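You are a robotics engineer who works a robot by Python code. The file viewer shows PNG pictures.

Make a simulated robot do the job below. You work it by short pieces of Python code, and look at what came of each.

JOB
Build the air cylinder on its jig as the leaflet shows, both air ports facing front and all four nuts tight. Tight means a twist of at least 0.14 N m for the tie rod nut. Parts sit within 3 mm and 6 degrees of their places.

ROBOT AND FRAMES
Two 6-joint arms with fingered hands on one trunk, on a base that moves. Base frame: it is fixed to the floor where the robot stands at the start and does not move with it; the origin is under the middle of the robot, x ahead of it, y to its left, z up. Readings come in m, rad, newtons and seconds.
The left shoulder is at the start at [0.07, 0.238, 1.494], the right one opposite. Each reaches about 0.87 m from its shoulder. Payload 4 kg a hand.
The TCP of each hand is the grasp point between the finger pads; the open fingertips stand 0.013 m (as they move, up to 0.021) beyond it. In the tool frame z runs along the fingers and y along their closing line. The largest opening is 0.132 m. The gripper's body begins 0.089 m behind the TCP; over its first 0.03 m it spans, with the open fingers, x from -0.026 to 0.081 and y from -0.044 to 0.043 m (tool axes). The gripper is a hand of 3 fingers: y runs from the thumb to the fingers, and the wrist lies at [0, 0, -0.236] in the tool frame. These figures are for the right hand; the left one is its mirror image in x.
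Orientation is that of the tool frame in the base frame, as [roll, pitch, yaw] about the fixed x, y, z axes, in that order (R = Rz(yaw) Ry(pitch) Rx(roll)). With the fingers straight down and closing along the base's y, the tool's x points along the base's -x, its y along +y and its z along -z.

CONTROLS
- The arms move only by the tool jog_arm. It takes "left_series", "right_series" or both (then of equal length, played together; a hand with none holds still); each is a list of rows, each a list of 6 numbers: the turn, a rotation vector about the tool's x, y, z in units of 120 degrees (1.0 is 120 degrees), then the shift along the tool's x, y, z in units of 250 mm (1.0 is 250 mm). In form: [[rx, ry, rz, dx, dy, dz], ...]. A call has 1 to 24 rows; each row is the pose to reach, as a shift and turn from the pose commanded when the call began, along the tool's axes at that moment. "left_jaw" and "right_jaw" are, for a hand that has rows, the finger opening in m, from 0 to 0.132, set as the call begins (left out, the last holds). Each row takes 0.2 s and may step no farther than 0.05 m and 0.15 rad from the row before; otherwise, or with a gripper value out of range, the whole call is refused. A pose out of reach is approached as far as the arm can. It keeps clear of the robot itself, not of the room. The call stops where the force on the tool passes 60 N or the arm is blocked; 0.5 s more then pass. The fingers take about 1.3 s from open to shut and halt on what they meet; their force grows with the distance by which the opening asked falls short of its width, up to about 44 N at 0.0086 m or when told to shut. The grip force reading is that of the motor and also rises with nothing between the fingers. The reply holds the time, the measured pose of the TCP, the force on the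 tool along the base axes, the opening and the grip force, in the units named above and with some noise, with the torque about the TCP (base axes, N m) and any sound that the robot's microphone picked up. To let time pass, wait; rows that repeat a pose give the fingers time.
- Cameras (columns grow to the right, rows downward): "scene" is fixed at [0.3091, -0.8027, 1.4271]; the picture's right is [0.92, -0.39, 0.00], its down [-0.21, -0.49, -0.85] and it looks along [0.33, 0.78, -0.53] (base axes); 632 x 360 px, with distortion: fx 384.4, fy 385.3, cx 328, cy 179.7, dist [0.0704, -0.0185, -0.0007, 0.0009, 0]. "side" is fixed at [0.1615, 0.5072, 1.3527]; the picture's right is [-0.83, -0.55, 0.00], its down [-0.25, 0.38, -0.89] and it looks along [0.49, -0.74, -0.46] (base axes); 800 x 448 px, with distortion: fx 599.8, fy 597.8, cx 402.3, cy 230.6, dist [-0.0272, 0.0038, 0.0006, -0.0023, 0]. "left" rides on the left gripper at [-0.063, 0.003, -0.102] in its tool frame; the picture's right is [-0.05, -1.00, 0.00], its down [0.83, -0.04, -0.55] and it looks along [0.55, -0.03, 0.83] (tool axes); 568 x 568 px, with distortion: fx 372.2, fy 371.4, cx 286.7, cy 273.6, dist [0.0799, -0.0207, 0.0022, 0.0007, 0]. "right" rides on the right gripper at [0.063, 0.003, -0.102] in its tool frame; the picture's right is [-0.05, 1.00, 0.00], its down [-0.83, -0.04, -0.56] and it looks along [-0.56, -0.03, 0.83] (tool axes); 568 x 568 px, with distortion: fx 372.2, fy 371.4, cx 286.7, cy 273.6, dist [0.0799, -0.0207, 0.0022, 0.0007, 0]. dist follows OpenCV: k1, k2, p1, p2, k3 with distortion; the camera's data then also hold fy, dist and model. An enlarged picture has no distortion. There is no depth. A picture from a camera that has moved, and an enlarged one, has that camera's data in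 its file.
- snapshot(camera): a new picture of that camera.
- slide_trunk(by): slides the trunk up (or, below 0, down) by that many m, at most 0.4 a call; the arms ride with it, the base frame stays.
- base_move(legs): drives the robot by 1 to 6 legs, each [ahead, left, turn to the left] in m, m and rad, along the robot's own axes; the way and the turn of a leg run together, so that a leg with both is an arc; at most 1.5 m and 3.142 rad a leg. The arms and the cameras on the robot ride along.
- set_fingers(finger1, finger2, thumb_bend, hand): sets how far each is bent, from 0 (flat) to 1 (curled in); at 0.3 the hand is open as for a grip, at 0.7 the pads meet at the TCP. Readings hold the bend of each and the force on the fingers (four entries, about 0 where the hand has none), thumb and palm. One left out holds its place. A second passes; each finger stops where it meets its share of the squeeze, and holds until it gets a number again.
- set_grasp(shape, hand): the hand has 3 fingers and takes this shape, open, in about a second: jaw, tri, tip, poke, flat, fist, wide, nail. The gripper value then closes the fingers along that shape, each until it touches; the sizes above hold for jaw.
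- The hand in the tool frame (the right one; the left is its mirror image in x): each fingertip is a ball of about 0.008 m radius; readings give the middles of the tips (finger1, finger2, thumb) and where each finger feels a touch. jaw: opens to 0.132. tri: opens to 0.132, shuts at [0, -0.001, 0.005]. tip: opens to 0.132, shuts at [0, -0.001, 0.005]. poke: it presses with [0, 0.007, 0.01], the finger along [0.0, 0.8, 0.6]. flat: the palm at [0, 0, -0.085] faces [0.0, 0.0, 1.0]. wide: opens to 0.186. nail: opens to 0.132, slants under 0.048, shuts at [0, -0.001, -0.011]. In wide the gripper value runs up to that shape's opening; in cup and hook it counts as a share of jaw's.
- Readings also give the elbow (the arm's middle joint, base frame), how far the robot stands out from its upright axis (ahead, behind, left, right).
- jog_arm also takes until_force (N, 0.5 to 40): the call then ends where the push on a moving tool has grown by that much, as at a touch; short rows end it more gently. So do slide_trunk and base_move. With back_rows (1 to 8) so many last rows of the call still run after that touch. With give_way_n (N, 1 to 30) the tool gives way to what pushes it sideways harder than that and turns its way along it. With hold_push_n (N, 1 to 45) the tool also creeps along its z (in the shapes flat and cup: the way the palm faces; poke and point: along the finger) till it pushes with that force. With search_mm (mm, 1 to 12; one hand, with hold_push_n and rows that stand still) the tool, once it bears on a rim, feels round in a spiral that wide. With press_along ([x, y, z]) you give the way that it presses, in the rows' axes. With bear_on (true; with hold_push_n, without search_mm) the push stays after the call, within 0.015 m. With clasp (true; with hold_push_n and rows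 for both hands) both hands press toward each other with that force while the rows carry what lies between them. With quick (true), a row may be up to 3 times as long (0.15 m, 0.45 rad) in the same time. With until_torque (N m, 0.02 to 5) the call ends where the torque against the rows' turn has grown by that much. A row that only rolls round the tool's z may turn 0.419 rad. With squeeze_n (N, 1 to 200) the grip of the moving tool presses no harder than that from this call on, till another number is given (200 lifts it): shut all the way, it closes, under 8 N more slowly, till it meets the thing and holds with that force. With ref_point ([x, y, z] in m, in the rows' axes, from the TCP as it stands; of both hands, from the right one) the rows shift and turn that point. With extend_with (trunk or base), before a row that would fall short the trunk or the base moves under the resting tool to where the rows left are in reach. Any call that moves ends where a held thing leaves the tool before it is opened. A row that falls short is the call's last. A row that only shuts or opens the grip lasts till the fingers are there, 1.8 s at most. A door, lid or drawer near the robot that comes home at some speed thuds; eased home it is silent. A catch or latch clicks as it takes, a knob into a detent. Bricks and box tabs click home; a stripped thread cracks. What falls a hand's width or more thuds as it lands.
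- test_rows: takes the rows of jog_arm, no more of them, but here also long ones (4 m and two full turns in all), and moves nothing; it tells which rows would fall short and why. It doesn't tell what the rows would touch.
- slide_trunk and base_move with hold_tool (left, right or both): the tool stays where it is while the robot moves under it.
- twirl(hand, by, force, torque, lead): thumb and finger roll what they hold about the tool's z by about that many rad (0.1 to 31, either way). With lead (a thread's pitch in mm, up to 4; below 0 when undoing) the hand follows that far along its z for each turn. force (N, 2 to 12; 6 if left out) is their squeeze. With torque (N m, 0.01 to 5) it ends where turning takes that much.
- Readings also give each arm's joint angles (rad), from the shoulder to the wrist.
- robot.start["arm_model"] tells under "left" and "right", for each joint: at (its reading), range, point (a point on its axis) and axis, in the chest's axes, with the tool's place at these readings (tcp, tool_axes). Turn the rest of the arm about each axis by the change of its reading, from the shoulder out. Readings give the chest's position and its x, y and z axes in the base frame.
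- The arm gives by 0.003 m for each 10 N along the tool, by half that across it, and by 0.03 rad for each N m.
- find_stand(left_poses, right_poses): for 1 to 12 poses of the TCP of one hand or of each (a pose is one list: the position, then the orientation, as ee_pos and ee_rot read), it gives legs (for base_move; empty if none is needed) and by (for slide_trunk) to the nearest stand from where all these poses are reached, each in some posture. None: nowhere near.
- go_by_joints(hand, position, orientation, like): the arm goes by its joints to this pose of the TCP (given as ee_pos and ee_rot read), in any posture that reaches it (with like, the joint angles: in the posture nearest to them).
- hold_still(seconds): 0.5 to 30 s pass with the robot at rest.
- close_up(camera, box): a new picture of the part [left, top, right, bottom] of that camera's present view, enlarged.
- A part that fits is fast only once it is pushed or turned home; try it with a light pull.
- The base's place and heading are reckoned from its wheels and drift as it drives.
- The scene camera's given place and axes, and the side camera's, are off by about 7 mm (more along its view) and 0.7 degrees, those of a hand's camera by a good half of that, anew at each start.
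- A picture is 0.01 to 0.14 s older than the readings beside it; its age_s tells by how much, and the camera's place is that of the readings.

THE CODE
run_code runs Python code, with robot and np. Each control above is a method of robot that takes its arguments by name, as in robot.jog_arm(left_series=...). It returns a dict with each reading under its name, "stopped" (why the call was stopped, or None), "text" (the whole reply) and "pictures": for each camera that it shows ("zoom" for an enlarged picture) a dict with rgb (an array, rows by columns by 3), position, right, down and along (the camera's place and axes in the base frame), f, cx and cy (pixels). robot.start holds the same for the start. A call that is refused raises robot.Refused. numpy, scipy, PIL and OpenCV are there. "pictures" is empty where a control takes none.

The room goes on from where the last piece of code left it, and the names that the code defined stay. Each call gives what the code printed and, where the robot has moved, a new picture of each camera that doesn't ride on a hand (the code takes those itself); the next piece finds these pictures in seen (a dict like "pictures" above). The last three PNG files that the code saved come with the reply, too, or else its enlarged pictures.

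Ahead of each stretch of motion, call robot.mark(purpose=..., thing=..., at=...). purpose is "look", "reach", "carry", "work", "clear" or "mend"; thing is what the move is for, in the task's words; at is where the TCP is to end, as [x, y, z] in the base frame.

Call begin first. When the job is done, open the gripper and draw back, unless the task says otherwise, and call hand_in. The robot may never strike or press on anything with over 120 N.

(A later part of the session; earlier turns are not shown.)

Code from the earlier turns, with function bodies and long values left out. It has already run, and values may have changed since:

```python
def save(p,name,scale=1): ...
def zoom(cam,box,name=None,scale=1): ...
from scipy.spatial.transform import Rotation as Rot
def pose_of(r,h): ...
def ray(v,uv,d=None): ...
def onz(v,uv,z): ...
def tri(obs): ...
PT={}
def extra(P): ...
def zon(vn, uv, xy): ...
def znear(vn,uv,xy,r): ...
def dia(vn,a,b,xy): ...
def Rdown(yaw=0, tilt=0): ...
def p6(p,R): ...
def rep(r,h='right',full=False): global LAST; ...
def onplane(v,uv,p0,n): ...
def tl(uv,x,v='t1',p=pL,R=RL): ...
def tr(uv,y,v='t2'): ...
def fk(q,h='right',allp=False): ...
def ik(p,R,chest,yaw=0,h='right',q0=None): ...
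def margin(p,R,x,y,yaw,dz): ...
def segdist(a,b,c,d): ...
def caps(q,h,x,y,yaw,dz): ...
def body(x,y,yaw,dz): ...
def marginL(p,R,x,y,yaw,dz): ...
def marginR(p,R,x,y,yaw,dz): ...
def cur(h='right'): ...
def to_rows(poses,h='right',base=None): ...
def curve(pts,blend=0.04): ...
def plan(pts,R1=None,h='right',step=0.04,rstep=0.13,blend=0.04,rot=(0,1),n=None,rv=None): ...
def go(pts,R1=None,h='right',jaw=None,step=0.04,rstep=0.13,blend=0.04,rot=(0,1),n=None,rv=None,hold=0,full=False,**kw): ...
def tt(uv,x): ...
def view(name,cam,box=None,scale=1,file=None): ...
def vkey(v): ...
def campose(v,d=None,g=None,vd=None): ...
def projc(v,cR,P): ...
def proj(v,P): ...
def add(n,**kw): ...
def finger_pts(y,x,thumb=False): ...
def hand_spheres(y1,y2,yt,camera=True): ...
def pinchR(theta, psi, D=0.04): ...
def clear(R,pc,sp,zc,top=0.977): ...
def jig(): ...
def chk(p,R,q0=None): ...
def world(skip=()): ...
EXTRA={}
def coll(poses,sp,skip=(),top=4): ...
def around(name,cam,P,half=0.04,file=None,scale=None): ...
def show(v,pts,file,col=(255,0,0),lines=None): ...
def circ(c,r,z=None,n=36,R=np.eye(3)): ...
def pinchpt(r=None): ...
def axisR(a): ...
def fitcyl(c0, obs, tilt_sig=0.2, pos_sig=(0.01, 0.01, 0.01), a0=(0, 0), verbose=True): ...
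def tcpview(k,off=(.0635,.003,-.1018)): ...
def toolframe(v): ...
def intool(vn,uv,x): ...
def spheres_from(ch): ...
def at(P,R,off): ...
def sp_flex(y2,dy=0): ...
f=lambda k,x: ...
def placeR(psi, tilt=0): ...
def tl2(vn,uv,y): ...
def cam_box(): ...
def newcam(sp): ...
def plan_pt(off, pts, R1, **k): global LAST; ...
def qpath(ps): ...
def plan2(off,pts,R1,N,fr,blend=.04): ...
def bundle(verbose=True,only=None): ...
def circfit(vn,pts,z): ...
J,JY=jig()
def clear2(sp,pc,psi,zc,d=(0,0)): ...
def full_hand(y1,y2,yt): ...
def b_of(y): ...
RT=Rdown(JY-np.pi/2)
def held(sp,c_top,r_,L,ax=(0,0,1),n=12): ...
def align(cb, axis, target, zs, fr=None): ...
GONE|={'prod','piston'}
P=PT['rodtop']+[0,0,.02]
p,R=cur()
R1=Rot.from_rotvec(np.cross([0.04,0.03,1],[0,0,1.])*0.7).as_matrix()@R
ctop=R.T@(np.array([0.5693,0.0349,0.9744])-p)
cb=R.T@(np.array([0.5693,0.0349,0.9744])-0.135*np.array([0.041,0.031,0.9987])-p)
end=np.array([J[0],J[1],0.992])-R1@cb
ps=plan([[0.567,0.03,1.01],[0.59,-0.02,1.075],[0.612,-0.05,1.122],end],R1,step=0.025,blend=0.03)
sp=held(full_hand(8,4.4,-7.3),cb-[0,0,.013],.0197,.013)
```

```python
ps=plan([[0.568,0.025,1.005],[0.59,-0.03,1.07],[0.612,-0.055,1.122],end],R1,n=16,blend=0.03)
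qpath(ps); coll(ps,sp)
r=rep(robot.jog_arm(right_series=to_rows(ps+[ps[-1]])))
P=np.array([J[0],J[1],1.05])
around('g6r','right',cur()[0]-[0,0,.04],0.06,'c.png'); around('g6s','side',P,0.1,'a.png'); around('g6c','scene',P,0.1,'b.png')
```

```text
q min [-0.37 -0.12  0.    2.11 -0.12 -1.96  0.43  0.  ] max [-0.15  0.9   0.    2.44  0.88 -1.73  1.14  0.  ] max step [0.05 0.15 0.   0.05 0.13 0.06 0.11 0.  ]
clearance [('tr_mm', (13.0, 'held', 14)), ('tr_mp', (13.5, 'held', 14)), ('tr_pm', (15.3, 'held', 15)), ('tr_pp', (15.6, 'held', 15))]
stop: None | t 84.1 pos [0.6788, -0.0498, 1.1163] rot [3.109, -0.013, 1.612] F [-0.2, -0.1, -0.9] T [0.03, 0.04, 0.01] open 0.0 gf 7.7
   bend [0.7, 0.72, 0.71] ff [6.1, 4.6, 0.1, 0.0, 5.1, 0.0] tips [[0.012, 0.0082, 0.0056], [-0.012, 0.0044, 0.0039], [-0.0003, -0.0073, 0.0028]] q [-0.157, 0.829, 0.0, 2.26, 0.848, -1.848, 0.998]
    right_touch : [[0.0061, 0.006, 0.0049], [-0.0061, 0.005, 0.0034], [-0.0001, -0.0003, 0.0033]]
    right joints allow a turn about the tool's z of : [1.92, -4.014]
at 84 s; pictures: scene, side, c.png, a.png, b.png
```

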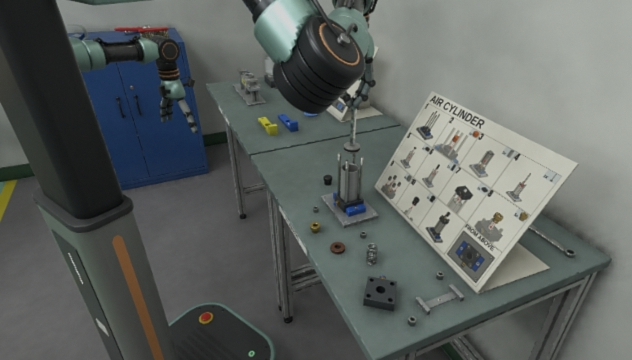

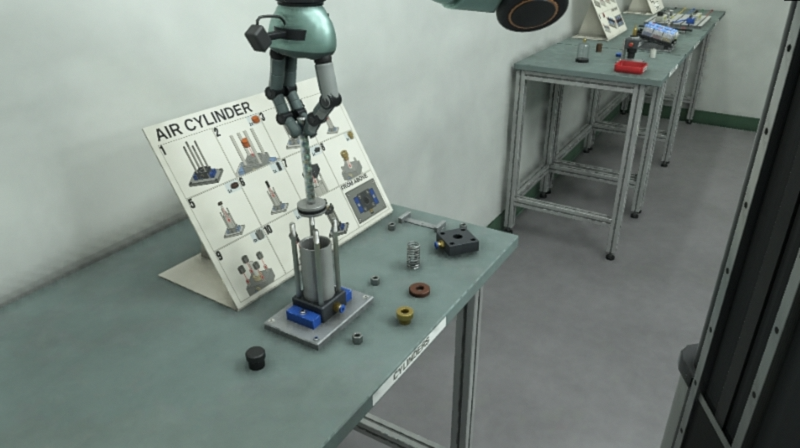

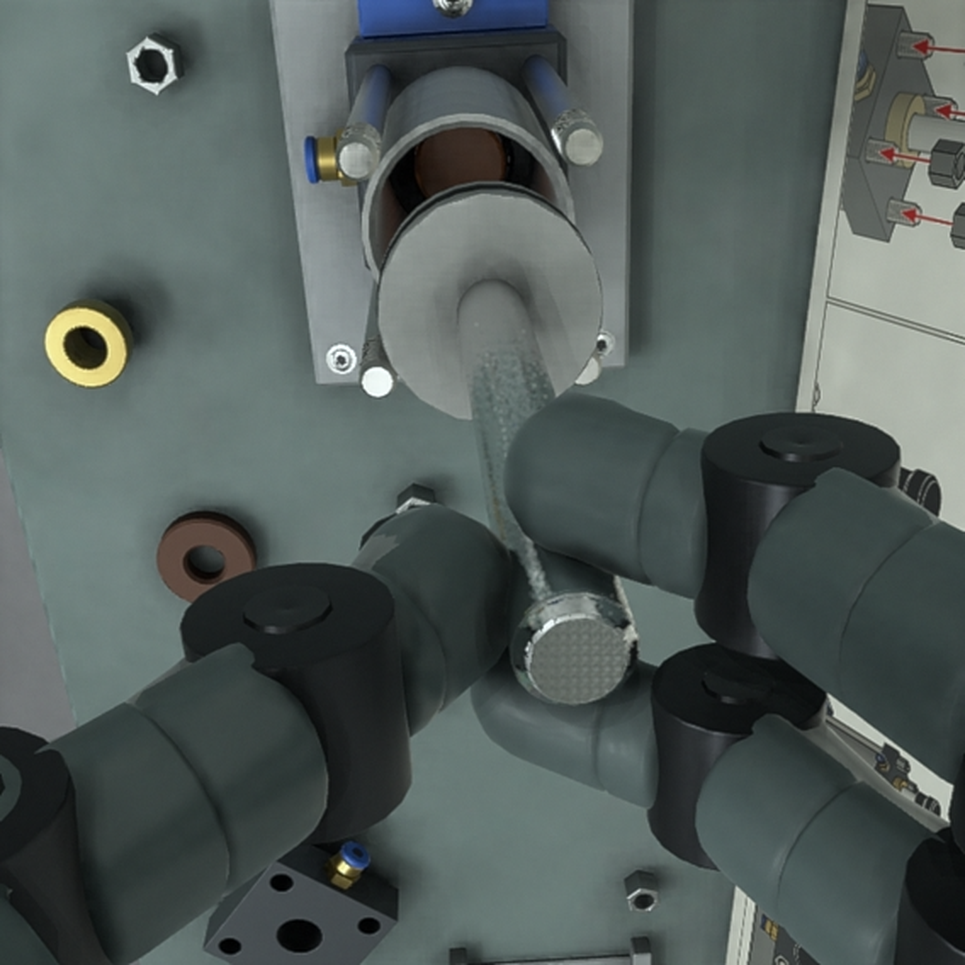

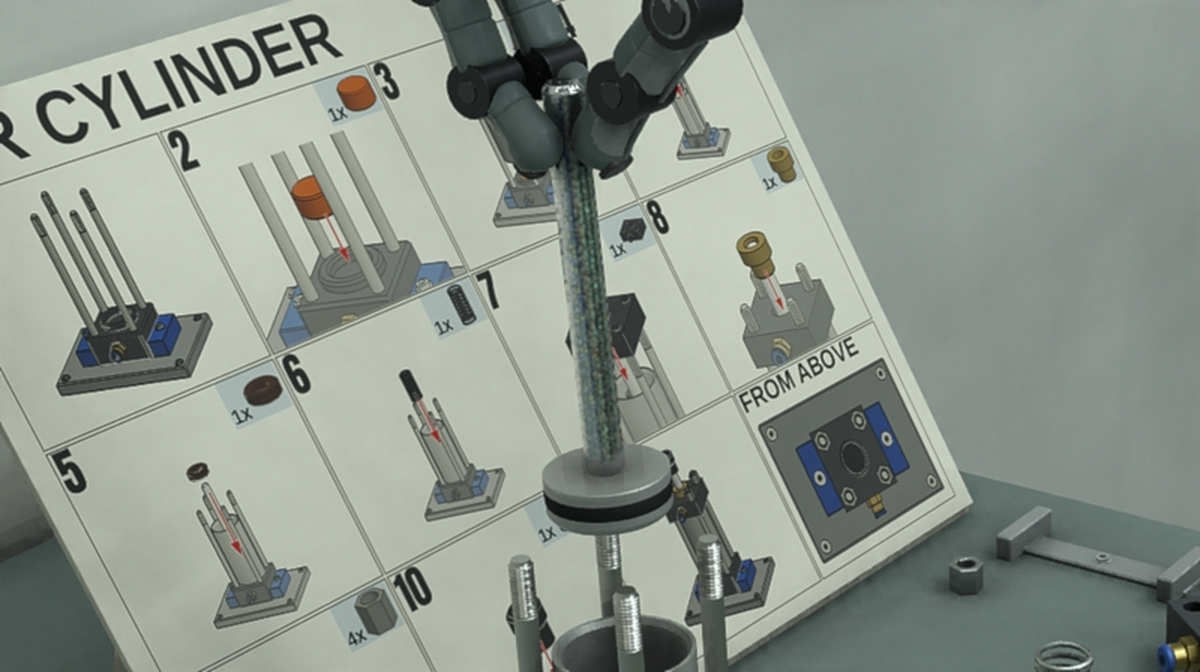

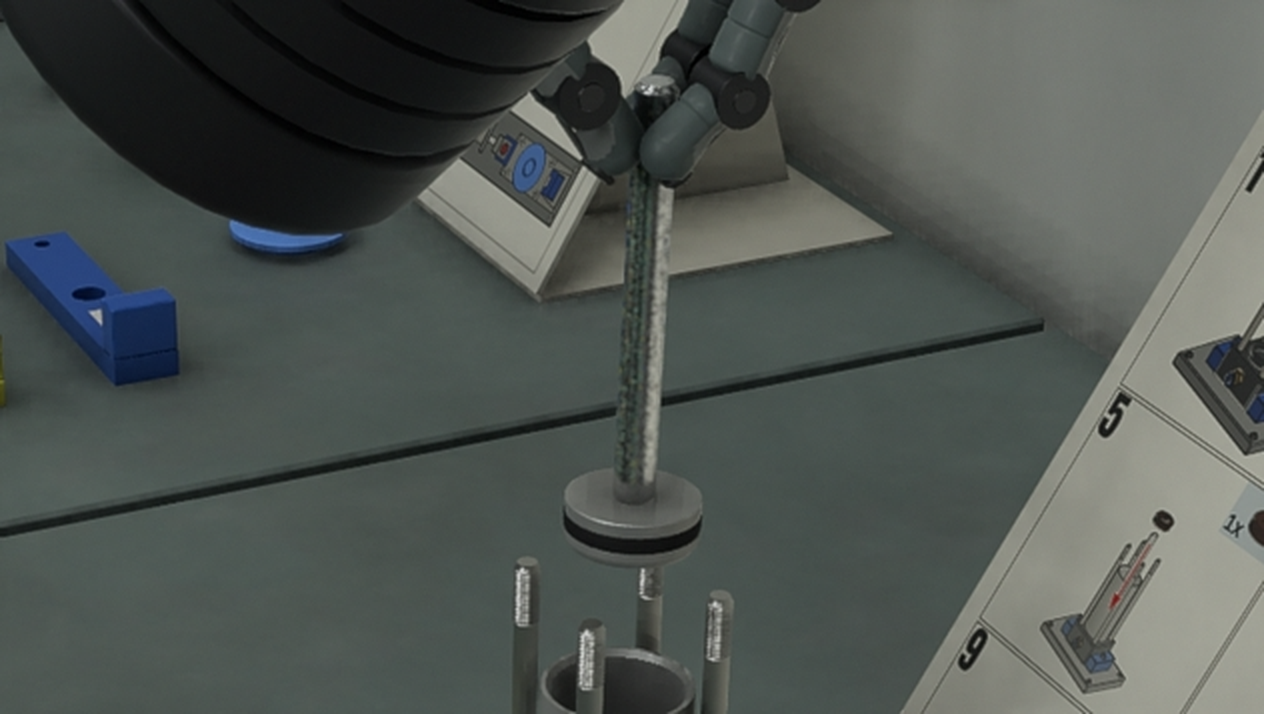

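```python
c,Ra=fitcyl([J[0],J[1],1.126],[('g6s',('p',0),[(563,84)]),('g6c',('p',0),[(656,80)]),
 ('g6s',('c',-0.122,0.0194),[(543,477),(671,469),(608,501)]),
 ('g6c',('c',-0.122,0.0194),[(565,497),(703,500),(633,530)]),
 ('g6s',('s',0.006),[(559,220),(598,220),(581,420),(620,420)]),('g6c',('s',0.006),[(627,220),(671,220),(616,440),(659,440)])])
print('bottom',c-0.135*Ra[:,2], 'J',J)
around('g7s','side',[J[0],J[1],0.975],0.045,'a.png'); around('g7c','scene',[J[0],J[1],0.975],0.045,'b.png')
```

```text
centre [ 0.6847 -0.0474  1.1265] axis [0.0235 0.0209 0.9995] sd mm [0.1102 0.1663 0.1568] sd rad [0.0019 0.0013]
    g6s ('p', 0) [-0.13 -0.26]
    g6c ('p', 0) [-0.03  1.04]
    g6s ('c', -0.122, 0.0194) [ 0.04 -0.34 -1.04]
    g6c ('c', -0.122, 0.0194) [-0.31 -0.36  0.2 ]
    g6s ('s', 0.006) [-0.52 -0.26 -0.07 -0.29]
    g6c ('s', 0.006) [-0.13  0.04 -0.02  0.09]
bottom [ 0.6815 -0.0502  0.9915] J [ 0.6798 -0.0488  0.9792]
at 84 s; pictures: a.png, b.png
```

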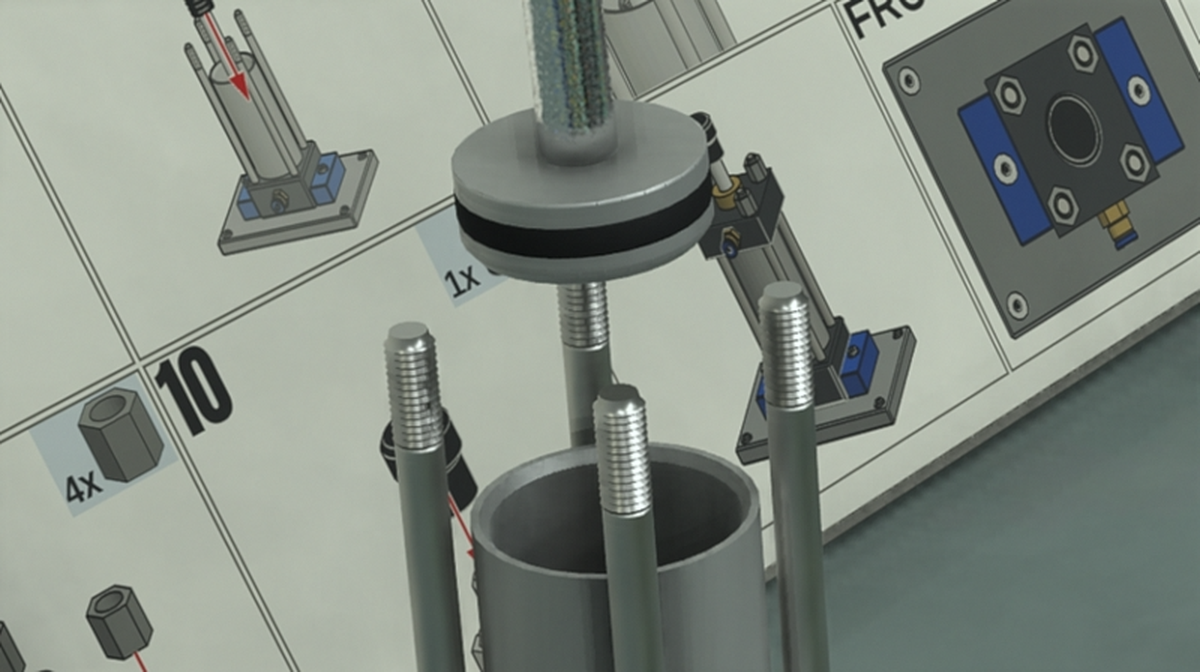

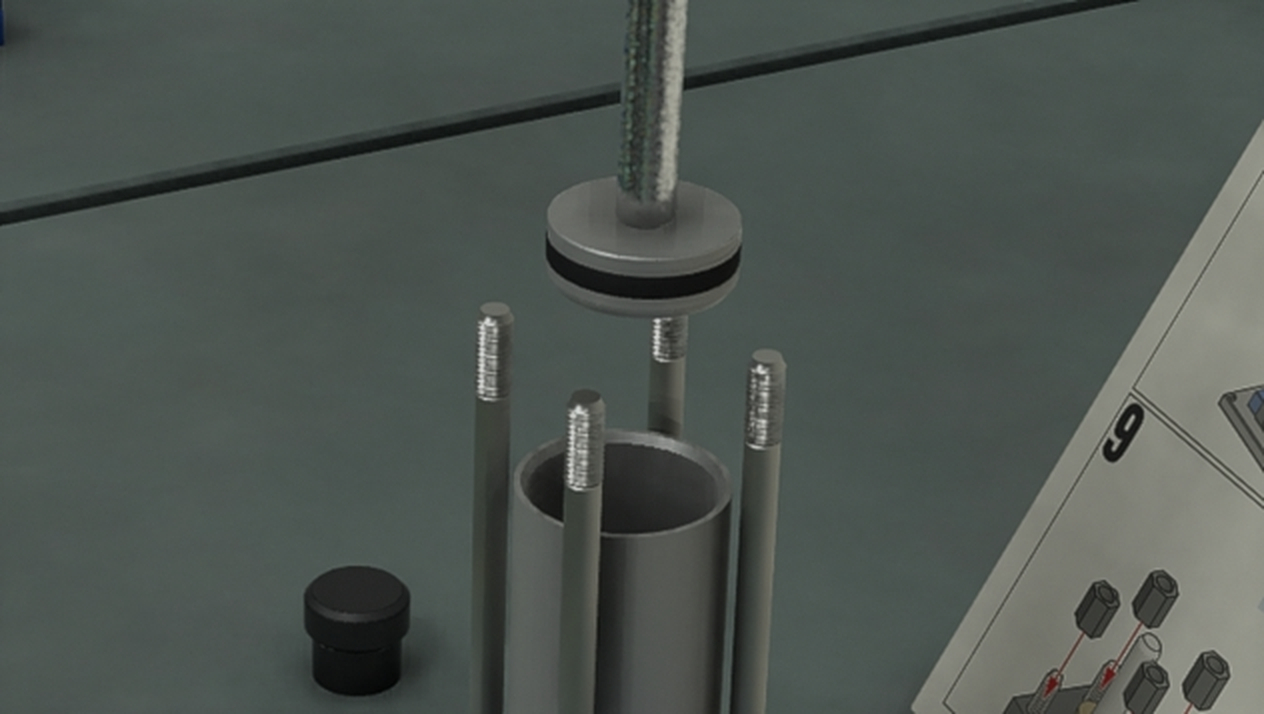

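```python
ct,_=fitcyl([J[0],J[1],0.944],[('g7s',('c',0,0.0227),[(472,514),(761,500),(580,577),(680,569),(560,452),(680,446)]),('g7c',('c',0,0.0227),[(514,478),(732,485),(625,538),(630,430)])],tilt_sig=1e-4)
cp,_=fitcyl([0.6818,-0.05,1.0045],[('g7s',('c',0,0.0194),[(452,163),(708,152),(580,209),(660,106),(500,117)]),('g7c',('c',0,0.0194),[(547,216),(742,222),(644,262),(600,180),(700,184)])],tilt_sig=1e-3,a0=(0,0))
ax=(c-cp)/np.linalg.norm(c-cp); cbw=cp-0.013*ax; print(ax,cbw,np.linalg.norm(c-cp))
ps,off=align(cbw,ax,ct,[0.988,0.978,0.965,0.955,0.950]); qpath(ps); print(ps[0][0],off)
```

```text
centre [ 0.6793 -0.049   0.9439] axis [-0. -0.  1.] sd mm [0.1019 0.1187 0.0927] sd rad [0.0001 0.0001]
    g7s ('c', 0, 0.0227) [ 0.03 -0.15  0.09 -0.39  0.11  0.06]
    g7c ('c', 0, 0.0227) [ 0.08 -0.17  0.24 -0.13]
centre [ 0.6816 -0.0497  1.0054] axis [-0.0002  0.0003  1.    ] sd mm [0.1155 0.1335 0.0979] sd rad [0.001 0.001]
    g7s ('c', 0, 0.0194) [-0.07 -0.33 -0.75 -0.16  0.15]
    g7c ('c', 0, 0.0194) [-0.08 -0.37  0.19  0.03 -0.34]
[0.0256 0.0184 0.9995] [ 0.6813 -0.0499  0.9924] 0.12115650970506232
q min [-0.25  0.74  0.    2.21  0.71 -1.77  0.91  0.  ] max [-0.22  0.87  0.    2.28  0.85 -1.74  1.03  0.  ] max step [0.01 0.05 0.   0.02 0.05 0.01 0.04 0.  ]
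[ 0.6737 -0.0512  1.1118] [-0.0018 -0.0016  0.1239]
at 84 s; pictures: none, as the robot has not moved
```

```python
robot.mark(purpose='carry',thing='piston',at=[0.674,-0.051,0.995])
r=rep(robot.jog_arm(right_series=to_rows(ps+[ps[-1]])))
around('g8s','side',[J[0],J[1],0.955],0.04,'a.png'); around('g8c','scene',[J[0],J[1],0.955],0.04,'b.png');around('g8S','side',[J[0],J[1],1.02],0.09,'c.png'); _=around('g8C','scene',[J[0],J[1],1.02],0.09)
```

```text
stop: None | t 85.8 pos [0.6734, -0.0504, 1.0742] rot [3.084, -0.031, 1.613] F [-0.4, 0.4, -2.1] T [-0.02, -0.03, -0.02] open 0.0 gf 7.4
   bend [0.7, 0.72, 0.71] ff [6.2, 4.7, 0.0, 0.0, 5.2, 0.0] tips [[0.012, 0.0082, 0.0056], [-0.012, 0.0044, 0.0039], [0.0003, -0.0069, 0.0034]] q [-0.255, 0.745, 0.0, 2.22, 0.712, -1.742, 0.92]
    right_touch : [[0.0062, 0.0056, 0.0052], [-0.006, 0.0047, 0.0027], [0.0, -0.0005, 0.0036]]
    right joints allow a turn about the tool's z of : [2.094, -3.84]
at 86 s; pictures: scene, side, a.png, b.png, c.png
```

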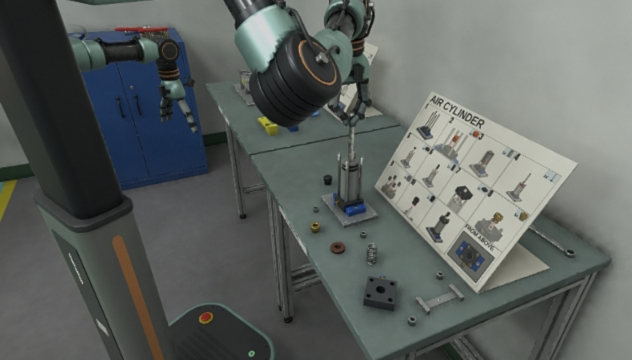

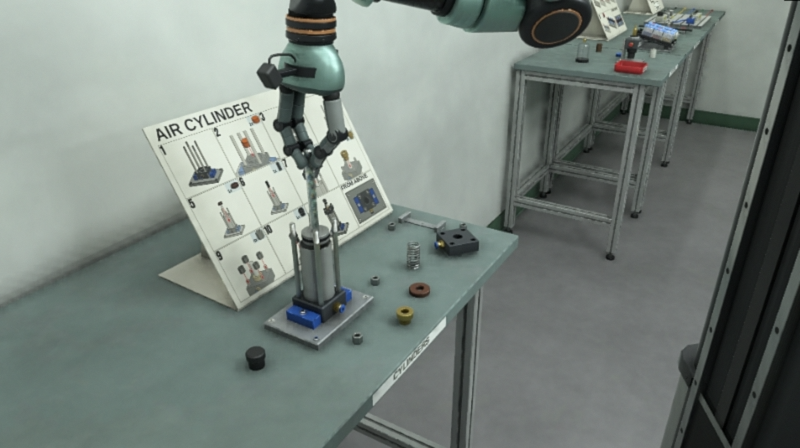

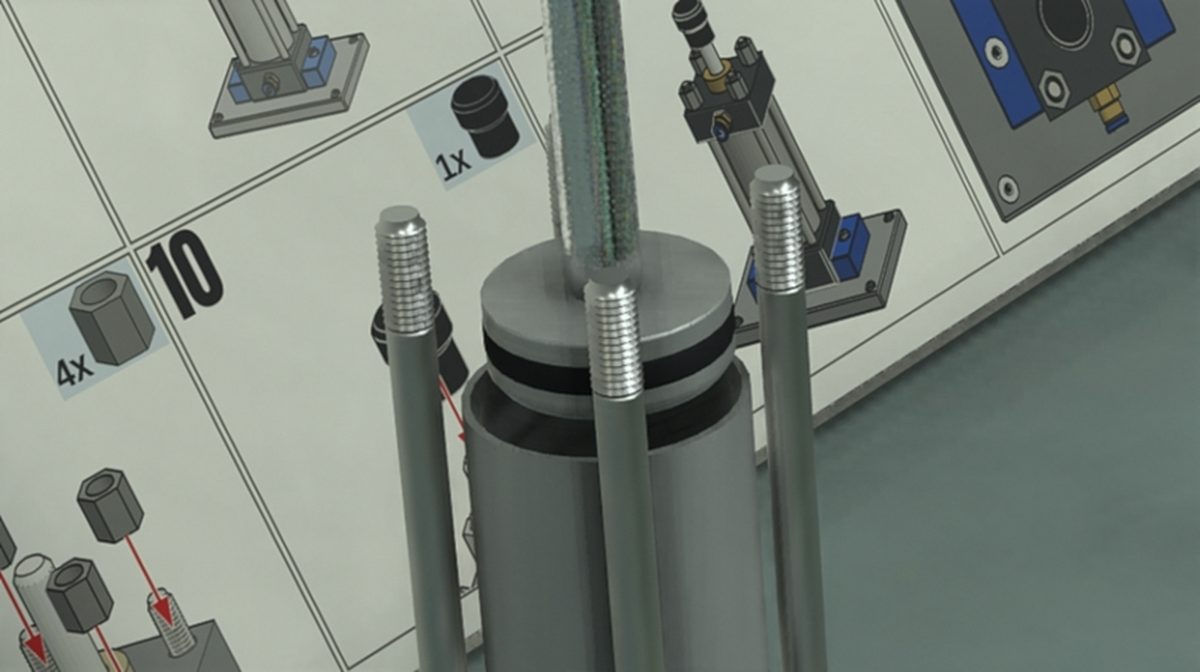

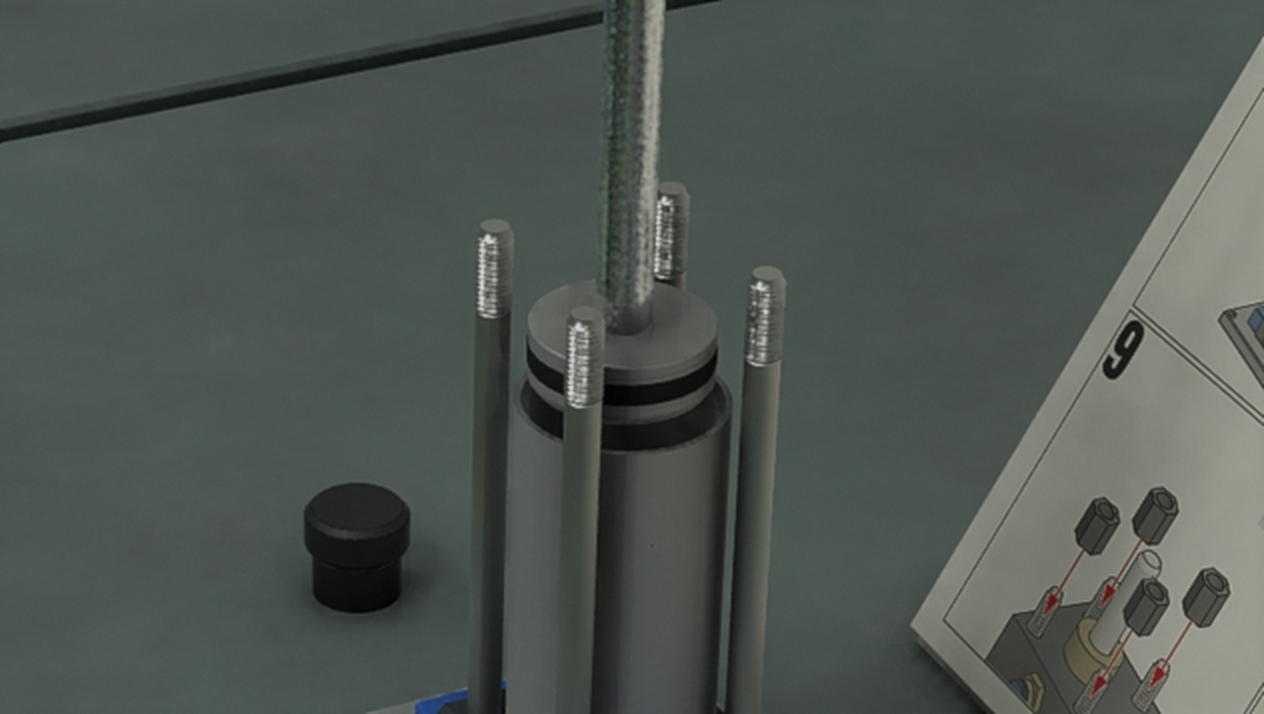

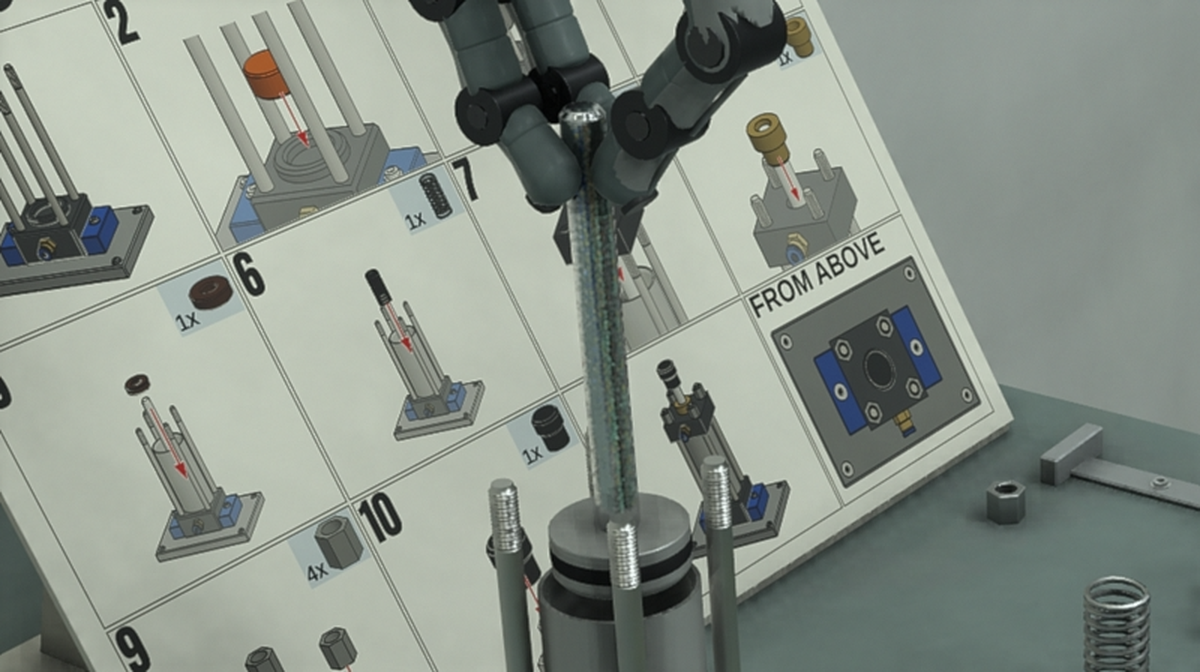

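```python
cp,_=fitcyl([0.6793,-0.049,0.963],[('g8s',('c',0,0.0194),[(482,297),(731,282),(560,342),(670,339),(680,236),(530,246)]),('g8c',('c',0,0.0194),[(528,324),(718,328),(630,372),(570,284),(690,291)])],tilt_sig=1e-3,a0=(0,0))
print(cp-ct)
c,Ra=fitcyl([J[0],J[1],1.084],[('g8S',('p',0),[(583,108)]),('g8s',('c',-0.1212,0.0194),[(482,297),(731,282),(560,342),(670,339),(680,236),(530,246)]),('g8c',('c',-0.1212,0.0194),[(528,324),(718,328),(630,372),(570,284),(690,291)]),('g8c',('s',.006),[(606,20),(664,20)])])
```

```text
centre [ 0.6783 -0.0498  0.9629] axis [-0.0006 -0.0001  1.    ] sd mm [0.1031 0.122  0.1046] sd rad [0.001  0.0011]
    g8s ('c', 0, 0.0194) [ 0.01 -0.04 -0.1  -1.19 -0.14 -0.12]
    g8c ('c', 0, 0.0194) [-0.14 -0.21 -0.38 -0.23 -0.55]
[-0.0009 -0.0008  0.0189]
centre [ 0.6789 -0.0489  1.084 ] axis [0.0042 0.0074 1.    ] sd mm [0.1876 0.2218 0.0947] sd rad [0.0021 0.0018]
    g8S ('p', 0) [ 0.09 -0.08]
    g8s ('c', -0.1212, 0.0194) [ 0.06 -0.12  0.01 -1.23 -0.05 -0.16]
    g8c ('c', -0.1212, 0.0194) [-0.2  -0.15 -0.51 -0.37 -0.65]
    g8c ('s', 0.006) [-0.38 -0.14]
at 86 s; pictures: none, as the robot has not moved
```

```python
p,R=cur()
ps=[(p+[0.0007,0.0006,-d],R) for d in [0.003,0.007,0.011,0.015]+list(np.linspace(0.02,0.084,13))]
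r=rep(robot.jog_arm(right_series=to_rows(ps),until_force=3))
around('g9s','side',[J[0],J[1],0.98],0.06,'a.png'); around('g9c','scene',[J[0],J[1],0.98],0.06,'b.png'); around('g9r','right',[J[0],J[1],0.96],0.05,'c.png')
```

```text
stop: stopped in row 17 (right hand): the force on the tool changed by as much as was asked; the commanded pose now lies on the row's line, as far along as the tool got | t 89.9 pos [0.6731, -0.0495, 0.9946] rot [3.086, -0.031, 1.613] F [-0.1, 0.6, -1.7] T [-0.03, 0.06, 0.0] open 0.0 gf 7.6
   bend [0.71, 0.72, 0.72] ff [6.2, 6.5, 0.1, 0.1, 3.9, 0.0] tips [[0.0125, 0.0066, 0.0036], [-0.0122, 0.0026, 0.0031], [0.0, -0.006, 0.0035]] q [-0.288, 0.527, 0.0, 2.037, 0.492, -1.627, 0.717]
    right_touch : [[0.0054, 0.0065, 0.0017], [-0.0055, 0.007, 0.0009], [-0.0006, 0.0009, 0.0025]]
    right joints allow a turn about the tool's z of : [2.269, -3.665]
    stopped in row 17 (right hand) : the force on the tool changed by as much as was asked; the commanded pose now lies on the row's line, as far along as the tool got
at 90 s; pictures: scene, side, a.png, b.png, c.png
```

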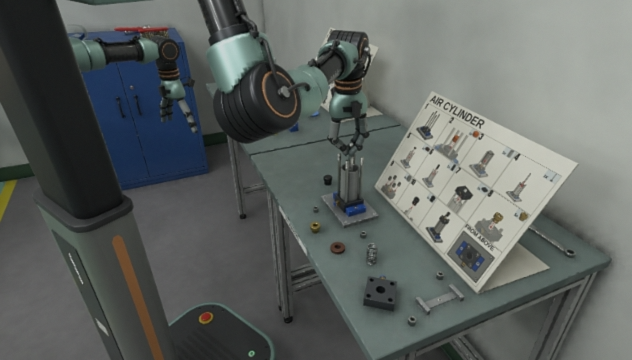

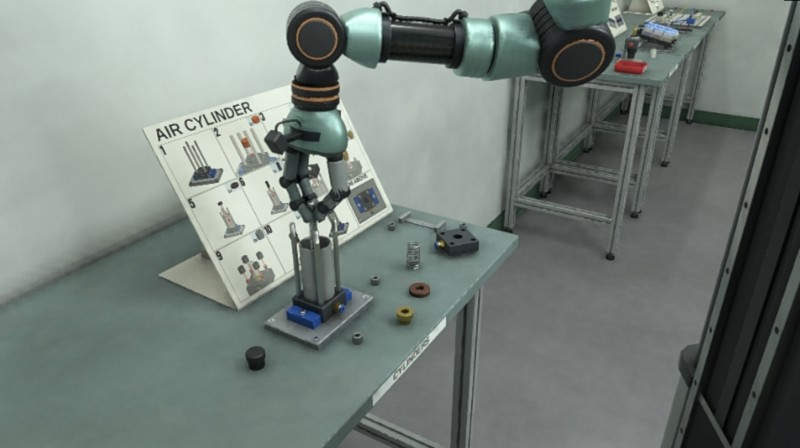

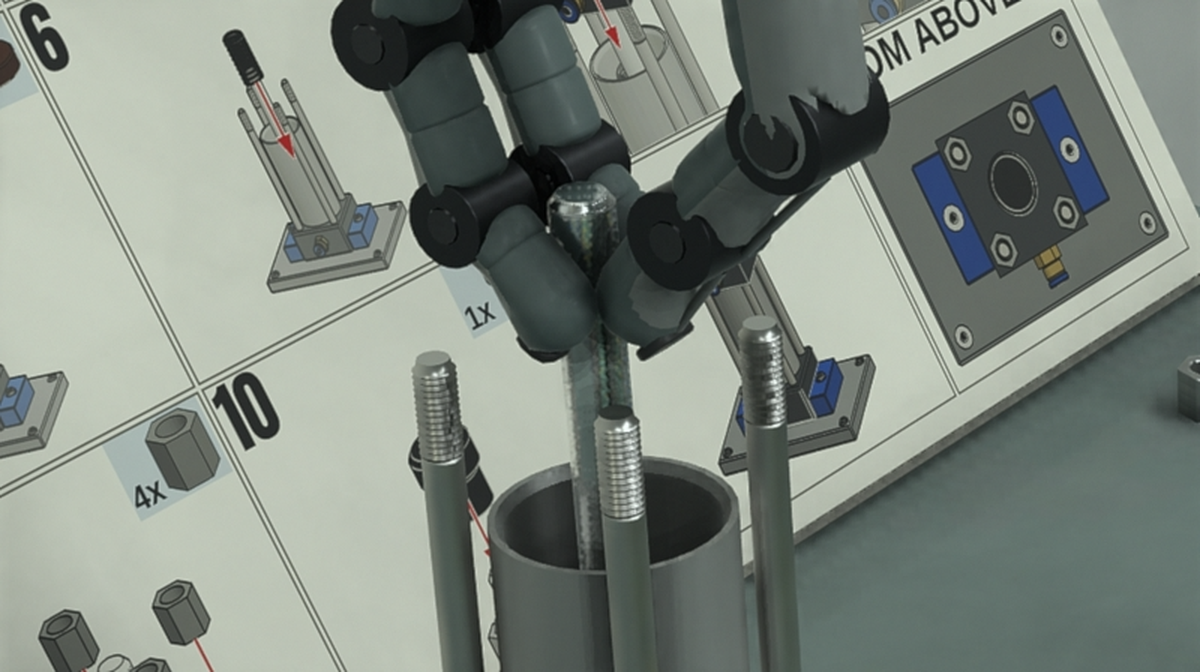

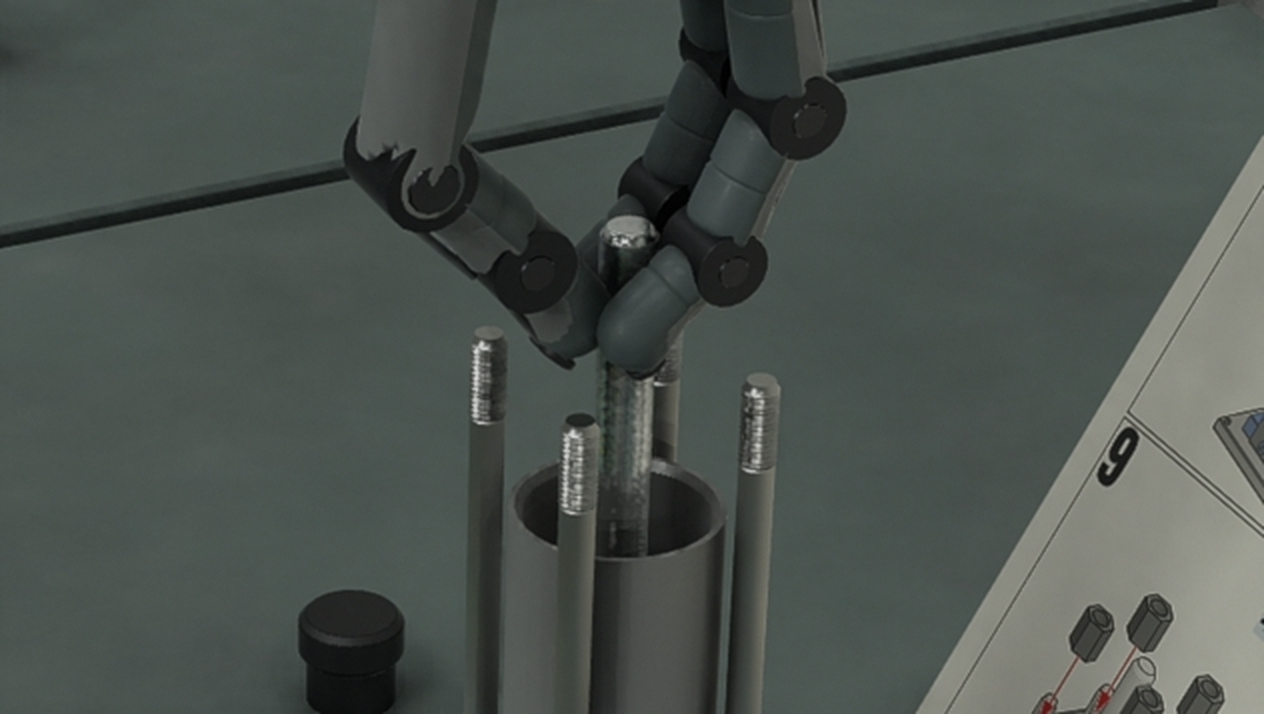

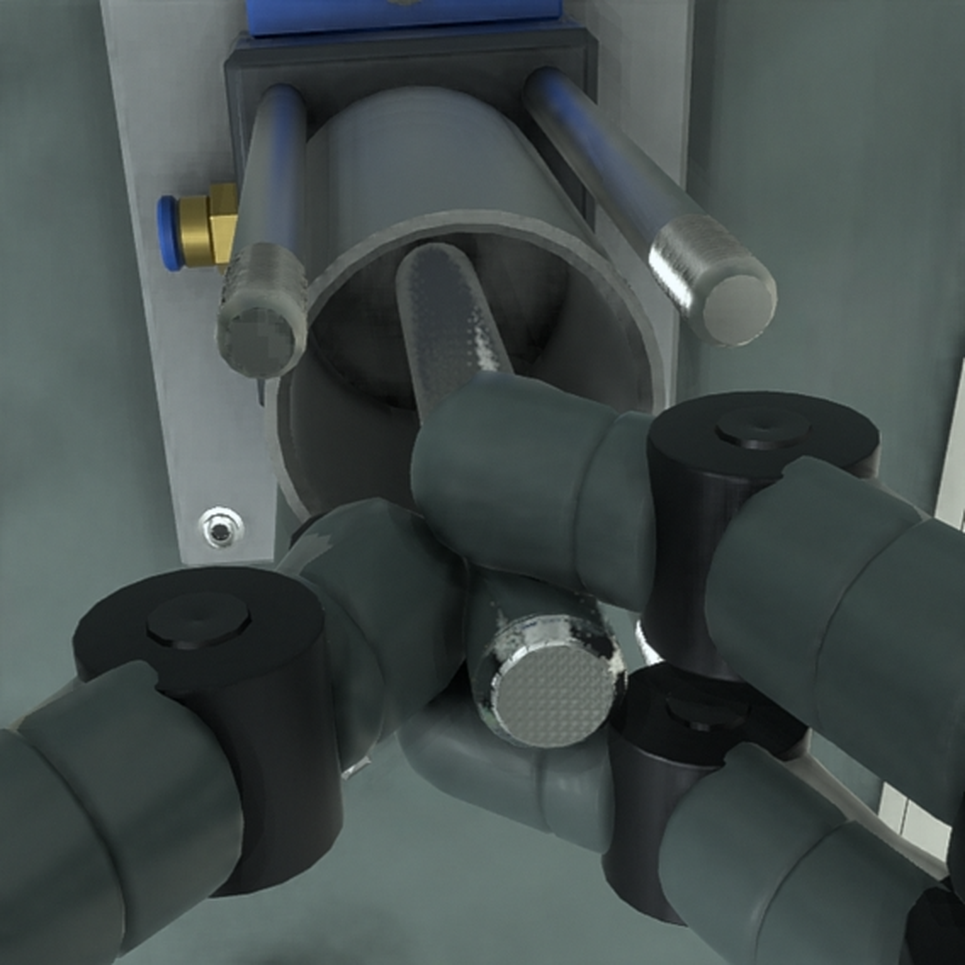

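```python
print('rod top',tri({'g9s':(582,191),'g9c':(629,223)}))
EXTRA['prodJ']=(np.array([0.6796,-0.049]),0.006,1.007)
p,R=cur()
hov=np.array([PT['ring'][0],PT['ring'][1],0.875])
ps=plan([p+[0.003,0,0.022],[0.655,-0.10,1.02],[0.60,-0.165,0.95],hov],RT,step=0.035,blend=0.02)
qpath(ps); print(len(ps)); coll(ps,full_hand(26,26,-26))
for a in ps[:5]: print(a[0])
print(robot.test_rows(right_series=to_rows(ps))['text'])
```

```text
rod top [ 0.6801 -0.0479  1.0089]
q min [-0.75  0.56  0.    1.79  0.53 -1.65  0.65  0.  ] max [-0.28  0.97  0.    2.14  0.75 -1.09  0.95  0.  ] max step [0.15 0.19 0.   0.1  0.12 0.17 0.12 0.  ]
9
clearance [('prodJ', (-3.3, 'th', 0)), ('tr_pm', (8.1, 'f2', 0)), ('tr_pp', (9.2, 'f1', 0)), ('tr_mm', (26.6, 'f1', 3))]
[ 0.674  -0.0516  1.008 ]
[ 0.6659 -0.074   1.0182]
[ 0.6509 -0.104   1.0137]
[ 0.6337 -0.1252  0.9928]
[ 0.6165 -0.1455  0.971 ]
every row is in reach
right fingertips at the last pose, as now bent (base frame): [[0.594, -0.172, 0.872], [0.592, -0.196, 0.873], [0.583, -0.184, 0.873]]
at 90 s; pictures: scene, side
```

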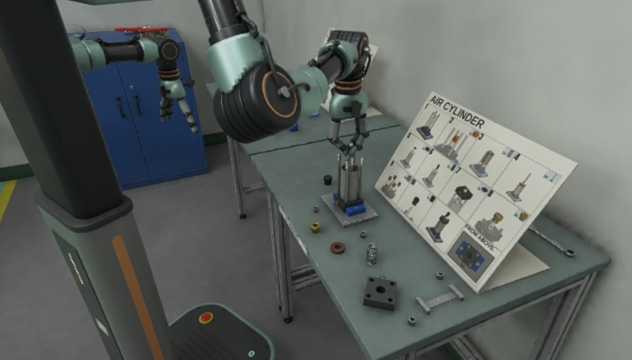

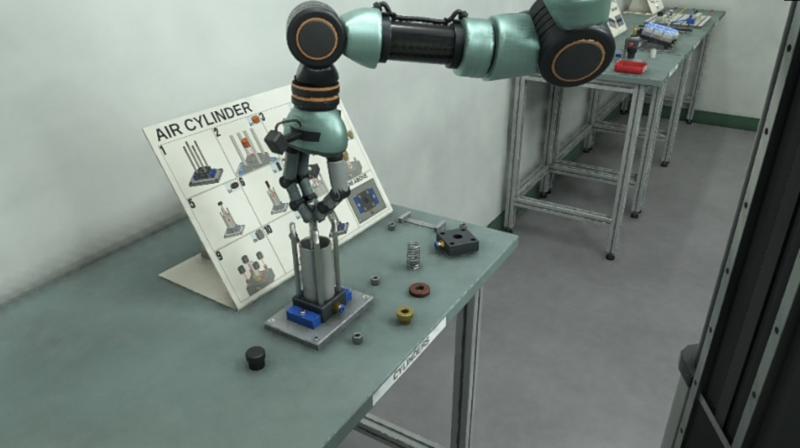

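```python
print(finger_pts(26,0,True), finger_pts(-26,0,True))
```

```text
[[  0.     -33.     -88.    ]
 [  0.     -52.9412 -41.0602]
 [  0.     -35.7502 -12.3075]
 [  0.     -26.       4.    ]] [[  0.     -33.     -88.    ]
 [  0.      -5.4686 -45.0696]
 [  0.      12.6158 -16.8702]
 [  0.      22.8727  -0.8765]]
at 90 s; pictures: none, as the robot has not moved
```

```python
c=coll(ps,full_hand(26,26,26))
assert c>4
robot.mark(purpose='clear',thing='piston',at=[0.674,-0.05,1.017])
rows=[[0]*6]+to_rows(ps[:1])
r=rep(robot.jog_arm(right_series=[[0]*6],right_jaw=0.035))
around('h1s','side',[J[0],J[1],0.98],0.04,'a.png'); around('h1c','scene',[J[0],J[1],0.98],0.04,'b.png')
robot.mark(purpose='reach',thing='brown ring',at=[float(a) for a in hov])
r=rep(robot.jog_arm(right_series=to_rows(ps)))
r=rep(robot.set_grasp(shape='nail',hand='right'))
around('h2s','side',[J[0],J[1],0.98],0.04,'a.png'); around('h2c','scene',[J[0],J[1],0.98],0.04,'b.png'); view('h2r','right',None,1.7,'c.png')
```

```text
clearance [('prodJ', (2.2, 'f1', 1)), ('tr_pm', (8.1, 'f2', 0)), ('tr_pp', (9.2, 'f1', 0)), ('tr_mm', (15.4, 'th', 0))]
Traceback (most recent call last):
  File "code93", line 2, in <module>
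    assert c>4
           ^^^
AssertionError
at 90 s; pictures: none, as the robot has not moved
```

```python
ps=plan([p+[0.006,0,0.032],[0.668,-0.10,1.025],[0.60,-0.165,0.95],hov],RT,step=0.035,blend=0.02)
qpath(ps); c=coll(ps,full_hand(26,26,26))
assert c>4
robot.mark(purpose='clear',thing='piston',at=[0.679,-0.05,1.026])
r=rep(robot.jog_arm(right_series=[[0]*6],right_jaw=0.035))
robot.mark(purpose='reach',thing='brown ring',at=[float(a) for a in hov])
r=rep(robot.jog_arm(right_series=to_rows(ps)))
r=rep(robot.set_grasp(shape='nail',hand='right'))
around('h2s','side',[J[0],J[1],0.98],0.04,'a.png'); around('h2c','scene',[J[0],J[1],0.98],0.04,'b.png'); view('h2r','right',None,1.7,'c.png')
```

```text
q min [-0.75  0.55  0.    1.79  0.52 -1.66  0.65  0.  ] max [-0.27  0.98  0.    2.11  0.78 -1.09  0.95  0.  ] max step [0.12 0.2  0.   0.1  0.13 0.16 0.11 0.  ]
clearance [('tr_pm', (8.0, 'f2', 0)), ('tr_pp', (8.8, 'f1', 0)), ('prodJ', (9.4, 'f1', 1)), ('tr_mm', (15.5, 'th', 0))]
stop: None | t 91.2 pos [0.6726, -0.0498, 0.9944] rot [3.086, -0.03, 1.613] F [-0.5, -0.5, -0.4] T [0.02, 0.03, -0.05] open 0.0394 gf 0.0
   bend [0.56, 0.57, 0.6] ff [6.0, 6.3, 0.0, 0.0, 0.1, 0.0] tips [[0.0118, 0.0312, 0.0045], [-0.0125, 0.0304, 0.0049], [-0.0001, -0.0262, 0.0043]] q [-0.288, 0.527, 0.0, 2.035, 0.494, -1.625, 0.717]
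    left_mean force : [0.19, -0.28, 0.03]
    right_mean force : [-0.21, -0.32, -1.37]
    right_touch : [[0.0066, 0.033, 0.0034], [-0.0059, 0.0318, 0.0038], None]
    right joints allow a turn about the tool's z of : [2.269, -3.665]
stop: None | t 94.3 pos [0.5896, -0.1819, 0.8767] rot [3.137, -0.004, 1.608] F [0.3, -0.1, 0.0] T [-0.01, 0.0, 0.03] open 0.0336 gf 0.0
   bend [0.59, 0.59, 0.6] ff [0.0, 0.0, 0.0, 0.1, 0.1, 0.1] tips [[0.012, 0.026, 0.0064], [-0.0121, 0.0252, 0.006], [-0.0001, -0.0262, 0.0043]] q [-0.672, 0.688, 0.0, 1.806, 0.597, -1.08, 0.661]
    right joints allow a turn about the tool's z of : [2.269, -3.665]
stop: None | t 95.2 pos [0.5897, -0.1819, 0.8767] rot [3.137, -0.004, 1.608] F [-0.6, -0.3, 0.0] T [0.01, -0.01, 0.03] open 0.1316 gf 0.1
   bend [0.31, 0.31, 0.31] ff [0.0, 0.0, 0.0, 0.0, 0.0, 0.1] tips [[0.0122, 0.073, 0.0057], [-0.0114, 0.0727, 0.0068], [-0.0003, -0.0743, 0.0048]] q [-0.672, 0.688, 0.0, 1.806, 0.597, -1.08, 0.661]
at 95 s; pictures: scene, side, a.png, b.png, c.png
```

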